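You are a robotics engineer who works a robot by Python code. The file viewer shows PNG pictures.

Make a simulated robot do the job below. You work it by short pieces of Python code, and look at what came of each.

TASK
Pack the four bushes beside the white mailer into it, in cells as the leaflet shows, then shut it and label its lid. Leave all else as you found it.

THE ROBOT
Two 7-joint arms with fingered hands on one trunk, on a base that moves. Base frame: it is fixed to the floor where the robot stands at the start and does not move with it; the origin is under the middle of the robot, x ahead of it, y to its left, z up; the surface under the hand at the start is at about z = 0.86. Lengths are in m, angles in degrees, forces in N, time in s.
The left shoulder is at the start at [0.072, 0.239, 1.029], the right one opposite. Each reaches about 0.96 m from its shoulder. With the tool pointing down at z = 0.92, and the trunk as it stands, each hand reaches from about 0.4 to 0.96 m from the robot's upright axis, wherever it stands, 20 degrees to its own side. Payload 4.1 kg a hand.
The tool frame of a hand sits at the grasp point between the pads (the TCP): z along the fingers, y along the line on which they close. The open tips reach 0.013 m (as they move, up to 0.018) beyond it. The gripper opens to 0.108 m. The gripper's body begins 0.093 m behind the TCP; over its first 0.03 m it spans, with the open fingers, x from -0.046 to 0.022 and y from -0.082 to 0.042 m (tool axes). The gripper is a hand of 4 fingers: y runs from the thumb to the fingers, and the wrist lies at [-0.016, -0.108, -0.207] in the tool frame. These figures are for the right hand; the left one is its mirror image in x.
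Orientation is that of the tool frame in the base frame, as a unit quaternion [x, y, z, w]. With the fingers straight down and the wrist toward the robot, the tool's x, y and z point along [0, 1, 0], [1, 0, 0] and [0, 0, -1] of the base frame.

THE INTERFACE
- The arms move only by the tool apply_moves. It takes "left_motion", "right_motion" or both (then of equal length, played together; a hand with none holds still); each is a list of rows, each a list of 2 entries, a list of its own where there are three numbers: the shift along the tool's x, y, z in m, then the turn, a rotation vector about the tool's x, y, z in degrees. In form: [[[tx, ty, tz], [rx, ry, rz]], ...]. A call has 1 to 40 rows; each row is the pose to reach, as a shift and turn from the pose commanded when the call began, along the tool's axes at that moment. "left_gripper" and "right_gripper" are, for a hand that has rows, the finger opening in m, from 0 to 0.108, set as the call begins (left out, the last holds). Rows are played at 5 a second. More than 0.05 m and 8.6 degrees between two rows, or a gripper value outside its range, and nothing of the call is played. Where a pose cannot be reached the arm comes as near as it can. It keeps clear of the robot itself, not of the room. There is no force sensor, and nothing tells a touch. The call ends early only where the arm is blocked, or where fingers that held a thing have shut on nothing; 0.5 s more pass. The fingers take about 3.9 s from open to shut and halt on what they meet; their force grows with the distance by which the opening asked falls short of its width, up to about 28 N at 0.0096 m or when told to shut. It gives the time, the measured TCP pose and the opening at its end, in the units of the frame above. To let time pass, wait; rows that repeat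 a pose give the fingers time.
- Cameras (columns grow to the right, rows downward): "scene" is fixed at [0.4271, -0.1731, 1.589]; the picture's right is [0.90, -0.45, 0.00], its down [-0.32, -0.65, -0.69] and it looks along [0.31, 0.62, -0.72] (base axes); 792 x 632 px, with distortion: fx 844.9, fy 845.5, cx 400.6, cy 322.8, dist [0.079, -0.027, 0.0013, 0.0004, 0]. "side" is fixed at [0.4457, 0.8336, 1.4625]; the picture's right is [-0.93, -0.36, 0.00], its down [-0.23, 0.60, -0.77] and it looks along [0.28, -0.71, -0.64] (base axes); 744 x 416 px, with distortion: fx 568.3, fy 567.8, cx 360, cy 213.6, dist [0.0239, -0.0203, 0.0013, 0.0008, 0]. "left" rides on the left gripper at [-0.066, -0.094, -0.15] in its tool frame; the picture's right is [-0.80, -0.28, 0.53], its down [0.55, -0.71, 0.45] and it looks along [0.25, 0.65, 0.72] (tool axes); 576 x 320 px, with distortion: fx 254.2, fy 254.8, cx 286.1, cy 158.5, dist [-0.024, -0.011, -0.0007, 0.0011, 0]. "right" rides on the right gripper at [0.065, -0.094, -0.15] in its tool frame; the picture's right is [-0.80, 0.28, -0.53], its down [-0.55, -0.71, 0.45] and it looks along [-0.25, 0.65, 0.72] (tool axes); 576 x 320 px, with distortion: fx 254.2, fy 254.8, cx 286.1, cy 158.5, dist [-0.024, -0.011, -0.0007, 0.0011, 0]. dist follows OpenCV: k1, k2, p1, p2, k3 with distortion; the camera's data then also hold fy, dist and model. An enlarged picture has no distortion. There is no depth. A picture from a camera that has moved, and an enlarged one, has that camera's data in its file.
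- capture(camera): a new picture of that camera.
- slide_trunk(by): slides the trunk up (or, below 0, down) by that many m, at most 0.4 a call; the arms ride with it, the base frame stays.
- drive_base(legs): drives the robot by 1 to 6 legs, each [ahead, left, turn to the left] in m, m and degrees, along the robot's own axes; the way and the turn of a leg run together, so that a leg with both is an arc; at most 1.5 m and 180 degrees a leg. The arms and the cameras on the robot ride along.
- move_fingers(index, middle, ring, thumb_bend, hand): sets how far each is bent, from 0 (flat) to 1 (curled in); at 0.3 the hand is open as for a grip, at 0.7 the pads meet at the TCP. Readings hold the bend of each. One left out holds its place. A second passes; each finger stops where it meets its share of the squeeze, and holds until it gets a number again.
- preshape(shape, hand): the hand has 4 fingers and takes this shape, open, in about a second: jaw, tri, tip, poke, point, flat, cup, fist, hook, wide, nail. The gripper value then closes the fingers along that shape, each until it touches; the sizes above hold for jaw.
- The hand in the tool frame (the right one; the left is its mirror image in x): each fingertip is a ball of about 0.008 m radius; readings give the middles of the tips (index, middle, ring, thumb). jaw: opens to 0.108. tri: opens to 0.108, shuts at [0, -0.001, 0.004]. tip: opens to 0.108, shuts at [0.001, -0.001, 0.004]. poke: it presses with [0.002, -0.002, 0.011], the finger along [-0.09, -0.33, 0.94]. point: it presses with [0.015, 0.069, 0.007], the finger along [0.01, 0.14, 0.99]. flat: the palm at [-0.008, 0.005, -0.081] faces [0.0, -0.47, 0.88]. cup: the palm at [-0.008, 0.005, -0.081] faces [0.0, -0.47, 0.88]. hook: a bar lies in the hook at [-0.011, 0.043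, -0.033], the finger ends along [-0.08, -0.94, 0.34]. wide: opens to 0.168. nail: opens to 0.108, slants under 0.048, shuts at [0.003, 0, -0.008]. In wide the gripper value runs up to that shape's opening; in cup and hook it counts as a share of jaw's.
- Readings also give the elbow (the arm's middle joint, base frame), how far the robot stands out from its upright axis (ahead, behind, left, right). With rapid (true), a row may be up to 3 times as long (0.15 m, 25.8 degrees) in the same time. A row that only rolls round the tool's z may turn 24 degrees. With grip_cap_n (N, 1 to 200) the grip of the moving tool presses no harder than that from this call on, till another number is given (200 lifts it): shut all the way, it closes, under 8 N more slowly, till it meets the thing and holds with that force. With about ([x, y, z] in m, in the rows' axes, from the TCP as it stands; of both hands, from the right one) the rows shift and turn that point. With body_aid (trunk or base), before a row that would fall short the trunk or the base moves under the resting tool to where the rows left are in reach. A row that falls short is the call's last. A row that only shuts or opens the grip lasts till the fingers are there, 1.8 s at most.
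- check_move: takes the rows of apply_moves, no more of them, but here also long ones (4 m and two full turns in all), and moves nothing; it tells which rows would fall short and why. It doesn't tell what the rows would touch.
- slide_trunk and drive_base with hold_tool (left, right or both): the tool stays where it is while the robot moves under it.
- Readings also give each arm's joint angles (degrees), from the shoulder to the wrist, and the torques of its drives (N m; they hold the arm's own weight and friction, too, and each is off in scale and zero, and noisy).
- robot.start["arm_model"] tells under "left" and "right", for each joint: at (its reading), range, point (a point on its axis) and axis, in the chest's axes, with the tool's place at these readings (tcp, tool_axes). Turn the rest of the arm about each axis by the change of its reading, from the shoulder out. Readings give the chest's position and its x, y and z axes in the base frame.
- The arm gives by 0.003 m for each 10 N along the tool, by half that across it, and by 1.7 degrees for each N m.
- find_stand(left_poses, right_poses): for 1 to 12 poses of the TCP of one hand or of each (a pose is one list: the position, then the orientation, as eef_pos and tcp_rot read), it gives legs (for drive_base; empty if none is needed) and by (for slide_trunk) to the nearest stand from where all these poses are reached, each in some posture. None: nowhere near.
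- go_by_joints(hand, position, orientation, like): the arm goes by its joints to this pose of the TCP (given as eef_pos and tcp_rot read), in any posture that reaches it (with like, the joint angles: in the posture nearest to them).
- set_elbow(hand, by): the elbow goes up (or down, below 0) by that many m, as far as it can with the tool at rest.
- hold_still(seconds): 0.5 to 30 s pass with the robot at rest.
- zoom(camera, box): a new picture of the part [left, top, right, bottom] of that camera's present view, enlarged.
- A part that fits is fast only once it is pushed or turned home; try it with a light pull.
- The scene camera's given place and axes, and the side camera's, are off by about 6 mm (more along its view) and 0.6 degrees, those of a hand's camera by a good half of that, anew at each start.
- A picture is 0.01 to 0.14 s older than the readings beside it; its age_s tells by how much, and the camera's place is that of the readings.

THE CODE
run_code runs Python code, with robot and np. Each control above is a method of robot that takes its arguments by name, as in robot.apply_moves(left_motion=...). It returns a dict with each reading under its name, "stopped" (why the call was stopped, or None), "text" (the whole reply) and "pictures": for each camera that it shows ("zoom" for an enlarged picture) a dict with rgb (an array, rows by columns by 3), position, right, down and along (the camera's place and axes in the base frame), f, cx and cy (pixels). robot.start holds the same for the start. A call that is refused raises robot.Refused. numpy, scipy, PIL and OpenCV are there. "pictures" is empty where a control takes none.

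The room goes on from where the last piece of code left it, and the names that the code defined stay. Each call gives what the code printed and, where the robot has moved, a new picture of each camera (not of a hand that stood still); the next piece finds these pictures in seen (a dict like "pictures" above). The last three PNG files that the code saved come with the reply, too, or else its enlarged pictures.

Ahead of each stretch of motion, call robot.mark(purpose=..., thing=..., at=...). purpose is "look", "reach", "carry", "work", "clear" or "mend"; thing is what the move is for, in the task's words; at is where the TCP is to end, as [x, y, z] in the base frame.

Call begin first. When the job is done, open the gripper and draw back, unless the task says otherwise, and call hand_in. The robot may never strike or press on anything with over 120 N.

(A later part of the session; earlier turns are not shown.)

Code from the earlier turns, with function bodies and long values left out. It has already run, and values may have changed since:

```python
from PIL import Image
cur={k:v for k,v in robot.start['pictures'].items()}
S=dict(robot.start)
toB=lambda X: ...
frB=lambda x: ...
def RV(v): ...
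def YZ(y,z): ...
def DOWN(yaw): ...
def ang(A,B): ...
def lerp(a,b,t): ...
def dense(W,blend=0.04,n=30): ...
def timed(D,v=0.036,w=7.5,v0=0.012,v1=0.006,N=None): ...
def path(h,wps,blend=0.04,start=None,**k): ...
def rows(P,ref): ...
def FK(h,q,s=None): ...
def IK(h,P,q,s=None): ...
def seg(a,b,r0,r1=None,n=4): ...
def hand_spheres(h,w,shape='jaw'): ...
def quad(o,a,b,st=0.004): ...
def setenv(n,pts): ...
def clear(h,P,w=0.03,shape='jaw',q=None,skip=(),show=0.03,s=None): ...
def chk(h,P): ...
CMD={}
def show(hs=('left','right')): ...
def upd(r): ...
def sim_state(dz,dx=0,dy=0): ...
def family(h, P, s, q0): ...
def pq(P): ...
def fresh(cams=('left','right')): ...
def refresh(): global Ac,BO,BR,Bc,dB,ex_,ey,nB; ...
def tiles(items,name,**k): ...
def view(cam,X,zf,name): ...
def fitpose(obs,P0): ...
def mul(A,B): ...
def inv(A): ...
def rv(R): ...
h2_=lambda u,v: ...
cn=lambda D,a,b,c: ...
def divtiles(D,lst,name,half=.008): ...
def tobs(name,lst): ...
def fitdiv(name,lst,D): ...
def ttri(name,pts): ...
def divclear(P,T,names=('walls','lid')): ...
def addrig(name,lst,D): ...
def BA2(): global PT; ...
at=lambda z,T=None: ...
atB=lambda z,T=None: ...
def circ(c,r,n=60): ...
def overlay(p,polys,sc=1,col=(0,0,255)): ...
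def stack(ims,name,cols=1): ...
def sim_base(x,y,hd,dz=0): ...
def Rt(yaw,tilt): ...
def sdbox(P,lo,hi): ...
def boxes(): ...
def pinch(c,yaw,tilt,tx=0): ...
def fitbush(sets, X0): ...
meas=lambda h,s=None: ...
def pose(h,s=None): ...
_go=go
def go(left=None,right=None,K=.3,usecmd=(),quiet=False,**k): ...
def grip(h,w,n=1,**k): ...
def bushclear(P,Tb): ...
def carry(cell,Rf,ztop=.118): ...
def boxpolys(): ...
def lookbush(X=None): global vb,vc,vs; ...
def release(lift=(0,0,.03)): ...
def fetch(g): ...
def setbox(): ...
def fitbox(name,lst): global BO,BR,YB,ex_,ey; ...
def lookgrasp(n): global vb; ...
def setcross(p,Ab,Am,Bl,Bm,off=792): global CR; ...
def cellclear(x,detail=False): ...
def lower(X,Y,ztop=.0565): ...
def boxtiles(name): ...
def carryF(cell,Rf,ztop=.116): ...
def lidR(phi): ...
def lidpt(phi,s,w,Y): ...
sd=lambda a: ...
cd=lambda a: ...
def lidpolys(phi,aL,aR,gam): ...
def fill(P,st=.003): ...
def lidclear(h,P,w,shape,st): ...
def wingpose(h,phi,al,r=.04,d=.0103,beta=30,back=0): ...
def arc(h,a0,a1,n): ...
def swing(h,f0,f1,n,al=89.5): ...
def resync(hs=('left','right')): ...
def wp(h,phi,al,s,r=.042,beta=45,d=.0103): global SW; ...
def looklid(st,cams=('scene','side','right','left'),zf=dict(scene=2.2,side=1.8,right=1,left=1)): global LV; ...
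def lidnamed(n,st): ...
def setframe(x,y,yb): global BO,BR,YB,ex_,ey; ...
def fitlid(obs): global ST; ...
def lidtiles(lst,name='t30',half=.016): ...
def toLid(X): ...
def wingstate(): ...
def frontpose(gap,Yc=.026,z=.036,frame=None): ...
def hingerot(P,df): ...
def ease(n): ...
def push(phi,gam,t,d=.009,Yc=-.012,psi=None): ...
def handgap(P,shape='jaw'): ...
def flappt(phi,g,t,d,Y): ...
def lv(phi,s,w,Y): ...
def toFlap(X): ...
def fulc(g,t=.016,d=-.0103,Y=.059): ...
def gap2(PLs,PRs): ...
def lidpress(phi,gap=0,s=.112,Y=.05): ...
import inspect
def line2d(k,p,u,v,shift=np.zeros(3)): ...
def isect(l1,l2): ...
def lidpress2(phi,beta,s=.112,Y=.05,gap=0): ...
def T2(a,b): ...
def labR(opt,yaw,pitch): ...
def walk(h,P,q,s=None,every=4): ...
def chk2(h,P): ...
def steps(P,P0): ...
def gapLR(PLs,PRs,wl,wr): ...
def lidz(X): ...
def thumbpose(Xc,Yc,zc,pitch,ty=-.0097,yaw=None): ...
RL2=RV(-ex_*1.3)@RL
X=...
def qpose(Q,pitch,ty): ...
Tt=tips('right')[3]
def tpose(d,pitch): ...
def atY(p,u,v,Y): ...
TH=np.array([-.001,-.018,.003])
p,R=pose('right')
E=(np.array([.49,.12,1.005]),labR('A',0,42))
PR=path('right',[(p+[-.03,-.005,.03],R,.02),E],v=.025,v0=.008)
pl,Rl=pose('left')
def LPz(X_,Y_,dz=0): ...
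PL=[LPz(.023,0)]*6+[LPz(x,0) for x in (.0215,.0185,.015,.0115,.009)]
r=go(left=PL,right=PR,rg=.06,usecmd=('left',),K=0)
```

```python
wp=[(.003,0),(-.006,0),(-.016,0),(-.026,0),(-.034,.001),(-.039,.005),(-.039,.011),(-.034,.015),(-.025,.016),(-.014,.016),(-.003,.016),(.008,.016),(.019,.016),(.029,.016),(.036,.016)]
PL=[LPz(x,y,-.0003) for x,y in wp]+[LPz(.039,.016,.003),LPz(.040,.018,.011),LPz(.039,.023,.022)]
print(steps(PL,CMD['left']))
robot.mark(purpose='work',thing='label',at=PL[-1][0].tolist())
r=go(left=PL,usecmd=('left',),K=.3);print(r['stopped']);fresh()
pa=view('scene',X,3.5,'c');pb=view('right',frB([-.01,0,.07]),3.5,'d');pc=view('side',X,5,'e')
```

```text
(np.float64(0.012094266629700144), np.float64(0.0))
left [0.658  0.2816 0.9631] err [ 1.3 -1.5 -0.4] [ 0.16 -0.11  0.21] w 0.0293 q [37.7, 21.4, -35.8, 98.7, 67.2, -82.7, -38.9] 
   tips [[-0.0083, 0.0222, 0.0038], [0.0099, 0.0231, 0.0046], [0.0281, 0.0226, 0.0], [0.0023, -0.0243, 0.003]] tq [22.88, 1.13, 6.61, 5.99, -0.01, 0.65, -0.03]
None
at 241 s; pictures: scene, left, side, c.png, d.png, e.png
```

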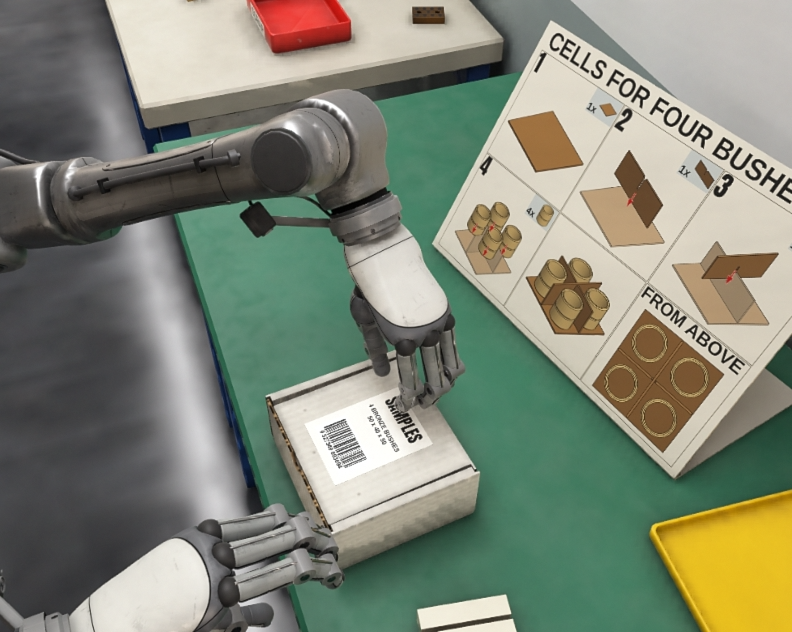

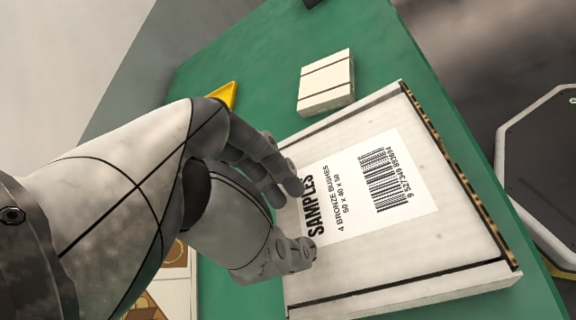

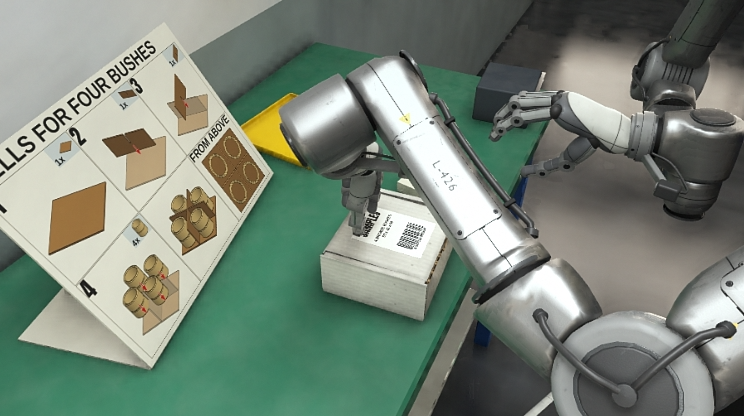

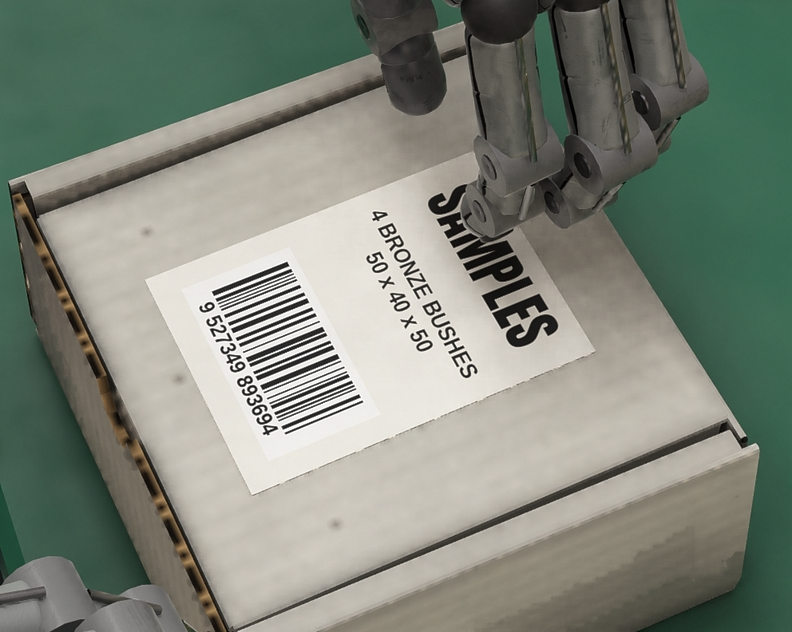

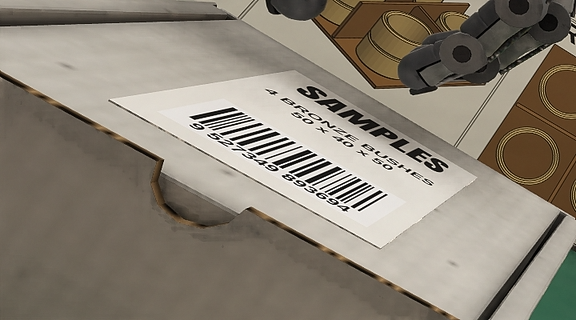

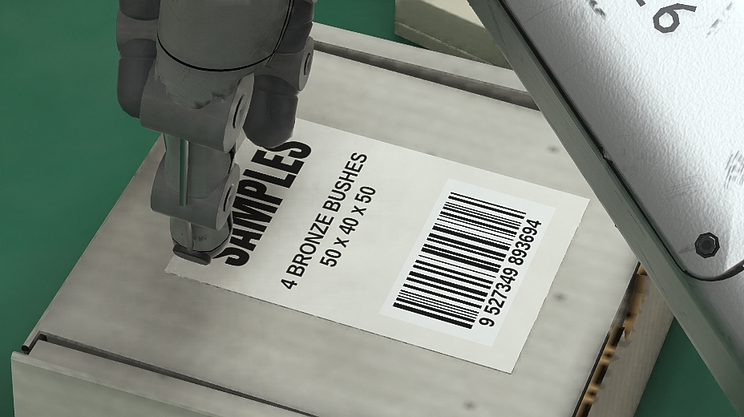

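```python
p,R=pose('left')
E=(np.array([.57,.45,1.04]),DOWN(-65))
PL=path('left',[(p+[-.005,.02,.04],R,.03),E],v=.028,v0=.01)
clear('left',PL,.07,'jaw');t=robot.check_move(left_motion=rows(PL,pose('left')))['text'];print(t[:22])
if t.startswith('every'):
    robot.mark(purpose='clear',thing='white mailer',at=E[0].tolist())
    r=go(left=PL,lg=.07);print(r['stopped']);fresh()
    pa=view('scene',frB([0,0,.05]),3,'c');pb=view('right',frB([-.01,0,.06]),2,'d')
    st=robot.start['pictures']
    a=np.hstack([st['scene']['rgb'],cur['scene']['rgb']]);b=np.hstack([st['side']['rgb'],cur['side']['rgb']])
    im=np.zeros((a.shape[0]+b.shape[0],a.shape[1],3),np.uint8);im[:a.shape[0]]=a;im[a.shape[0]:,:b.shape[1]]=b;Image.fromarray(im).save('e.png')
```

```text
left 11 rows; ik err 0.0000 q [ 25.  41. -18. 120.  76. -89. -28.] elbow [0.23 0.64 1.11] {}
every row is in reach

left [0.5685 0.4506 1.0403] err [-1.5  0.6  0.3] [ 0.14 -0.09 -0.04] w 0.0718 q [25.4, 40.9, -17.4, 120.8, 75.3, -89.2, -27.8] 
   tips [[-0.0083, 0.0435, 0.0043], [0.0102, 0.0433, 0.0041], [0.028, 0.0432, 0.0003], [0.0046, -0.0429, 0.003]] tq [18.02, 7.71, 7.03, 4.97, -0.09, 0.75, 0.05]
None
at 244 s; pictures: scene, left, side, c.png, d.png, e.png
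```

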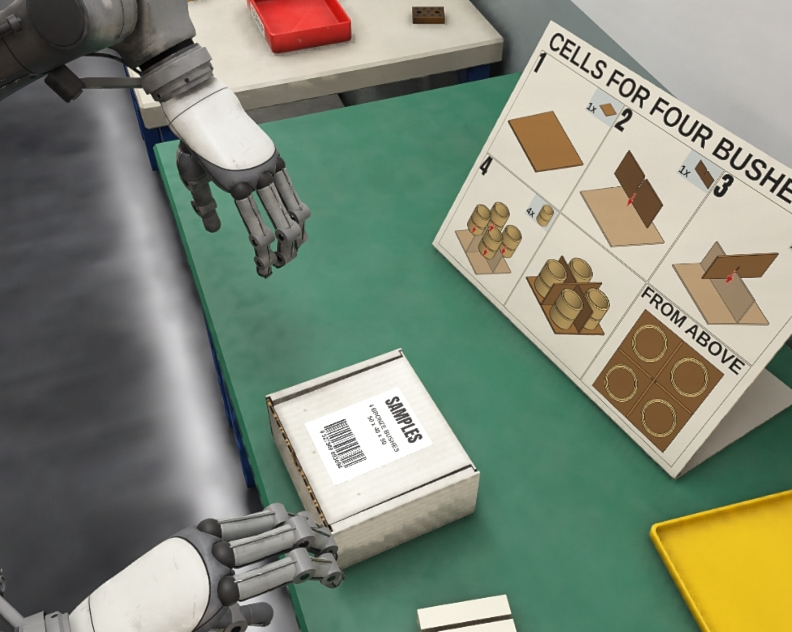

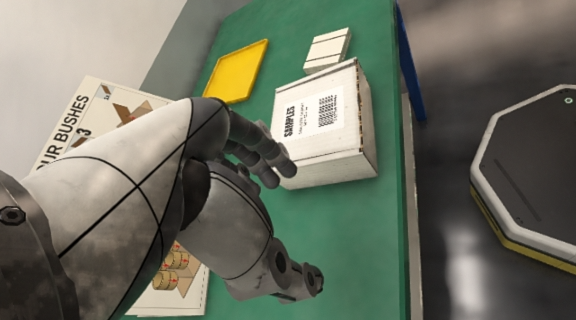

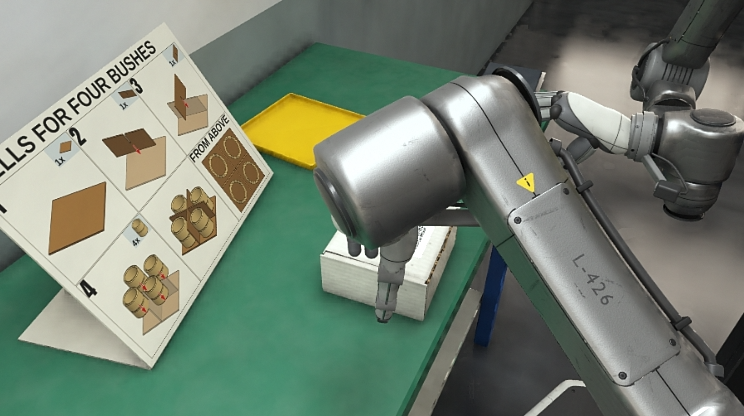

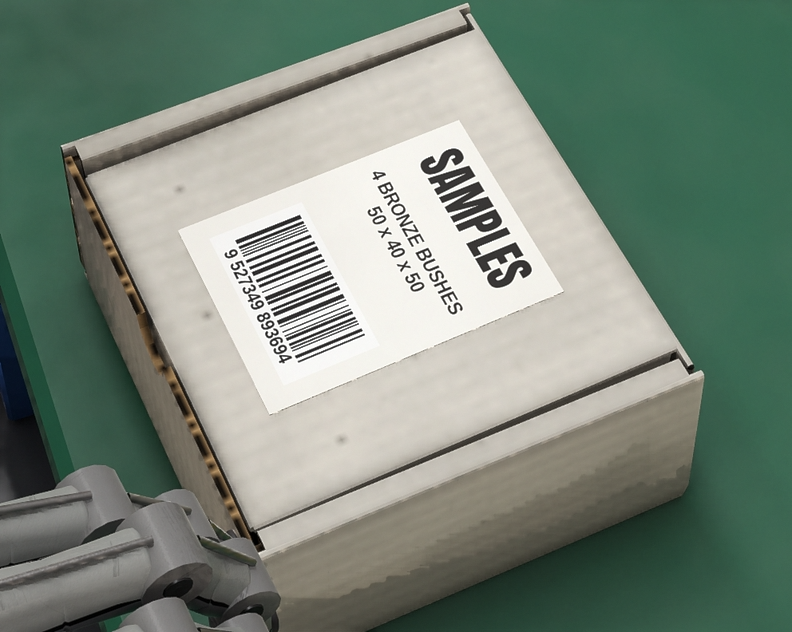

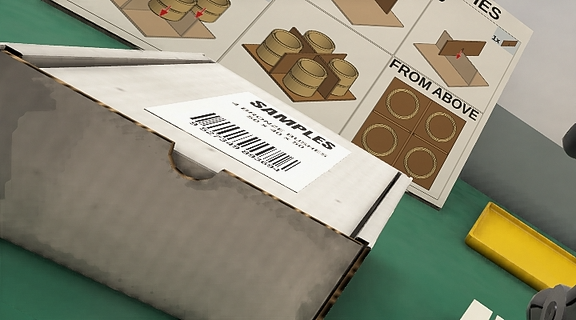

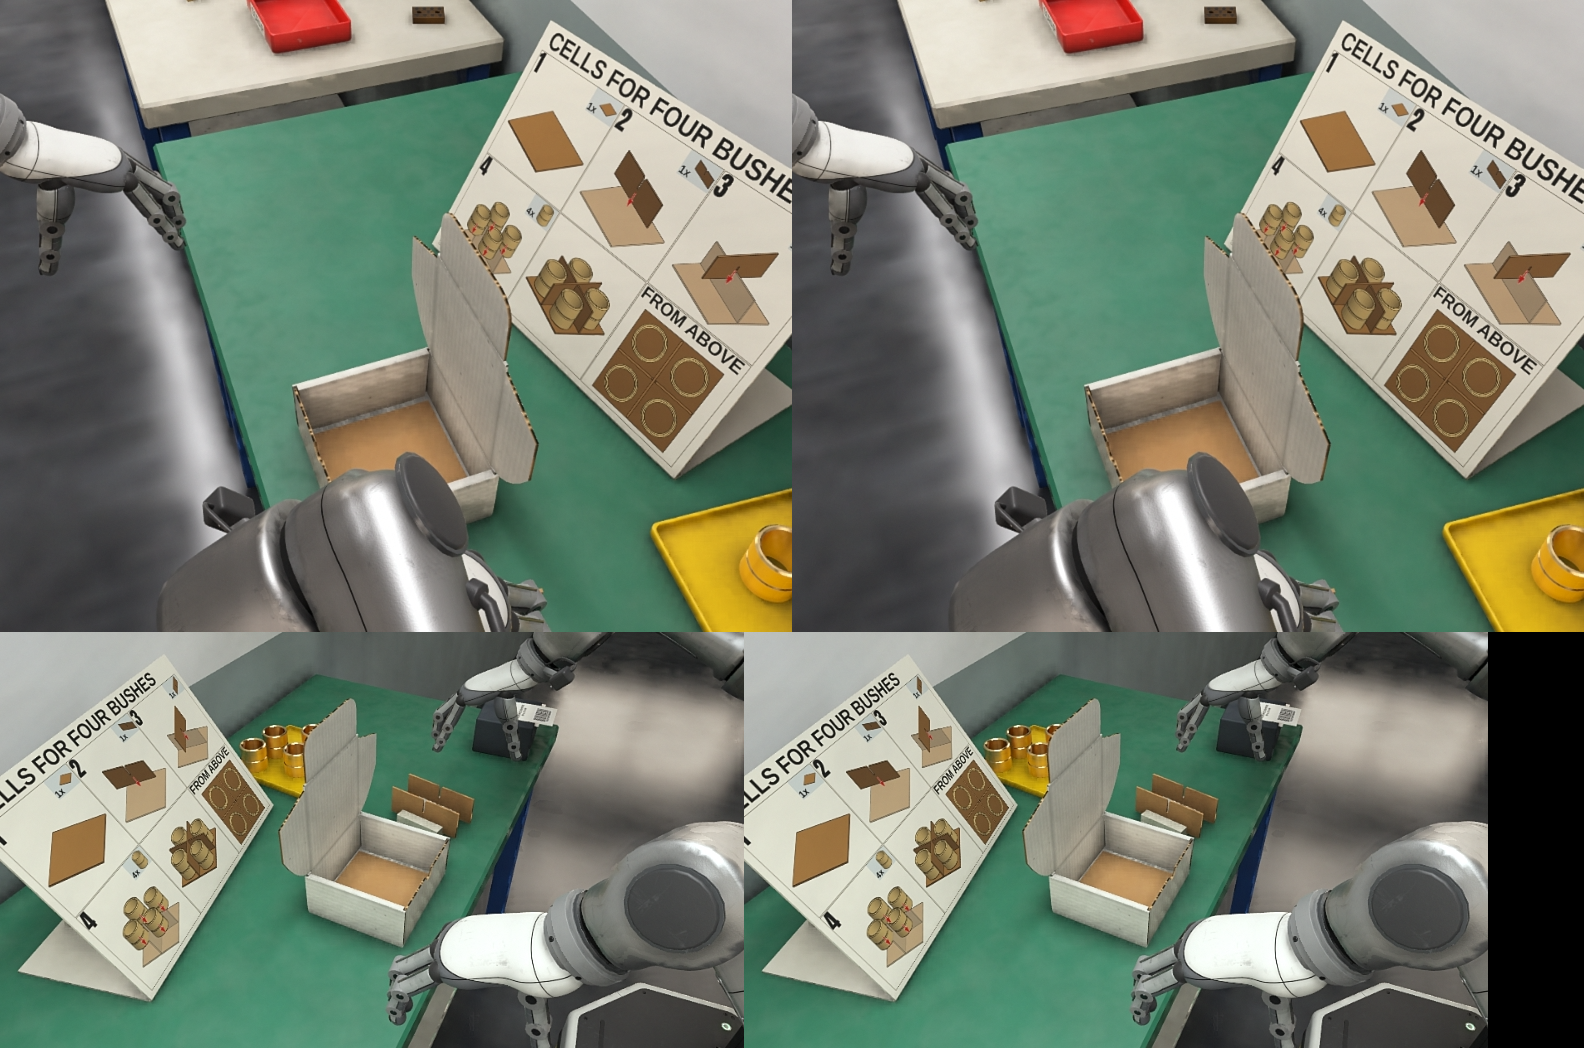

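Request:
hand_in()

```text
Handed in.
```

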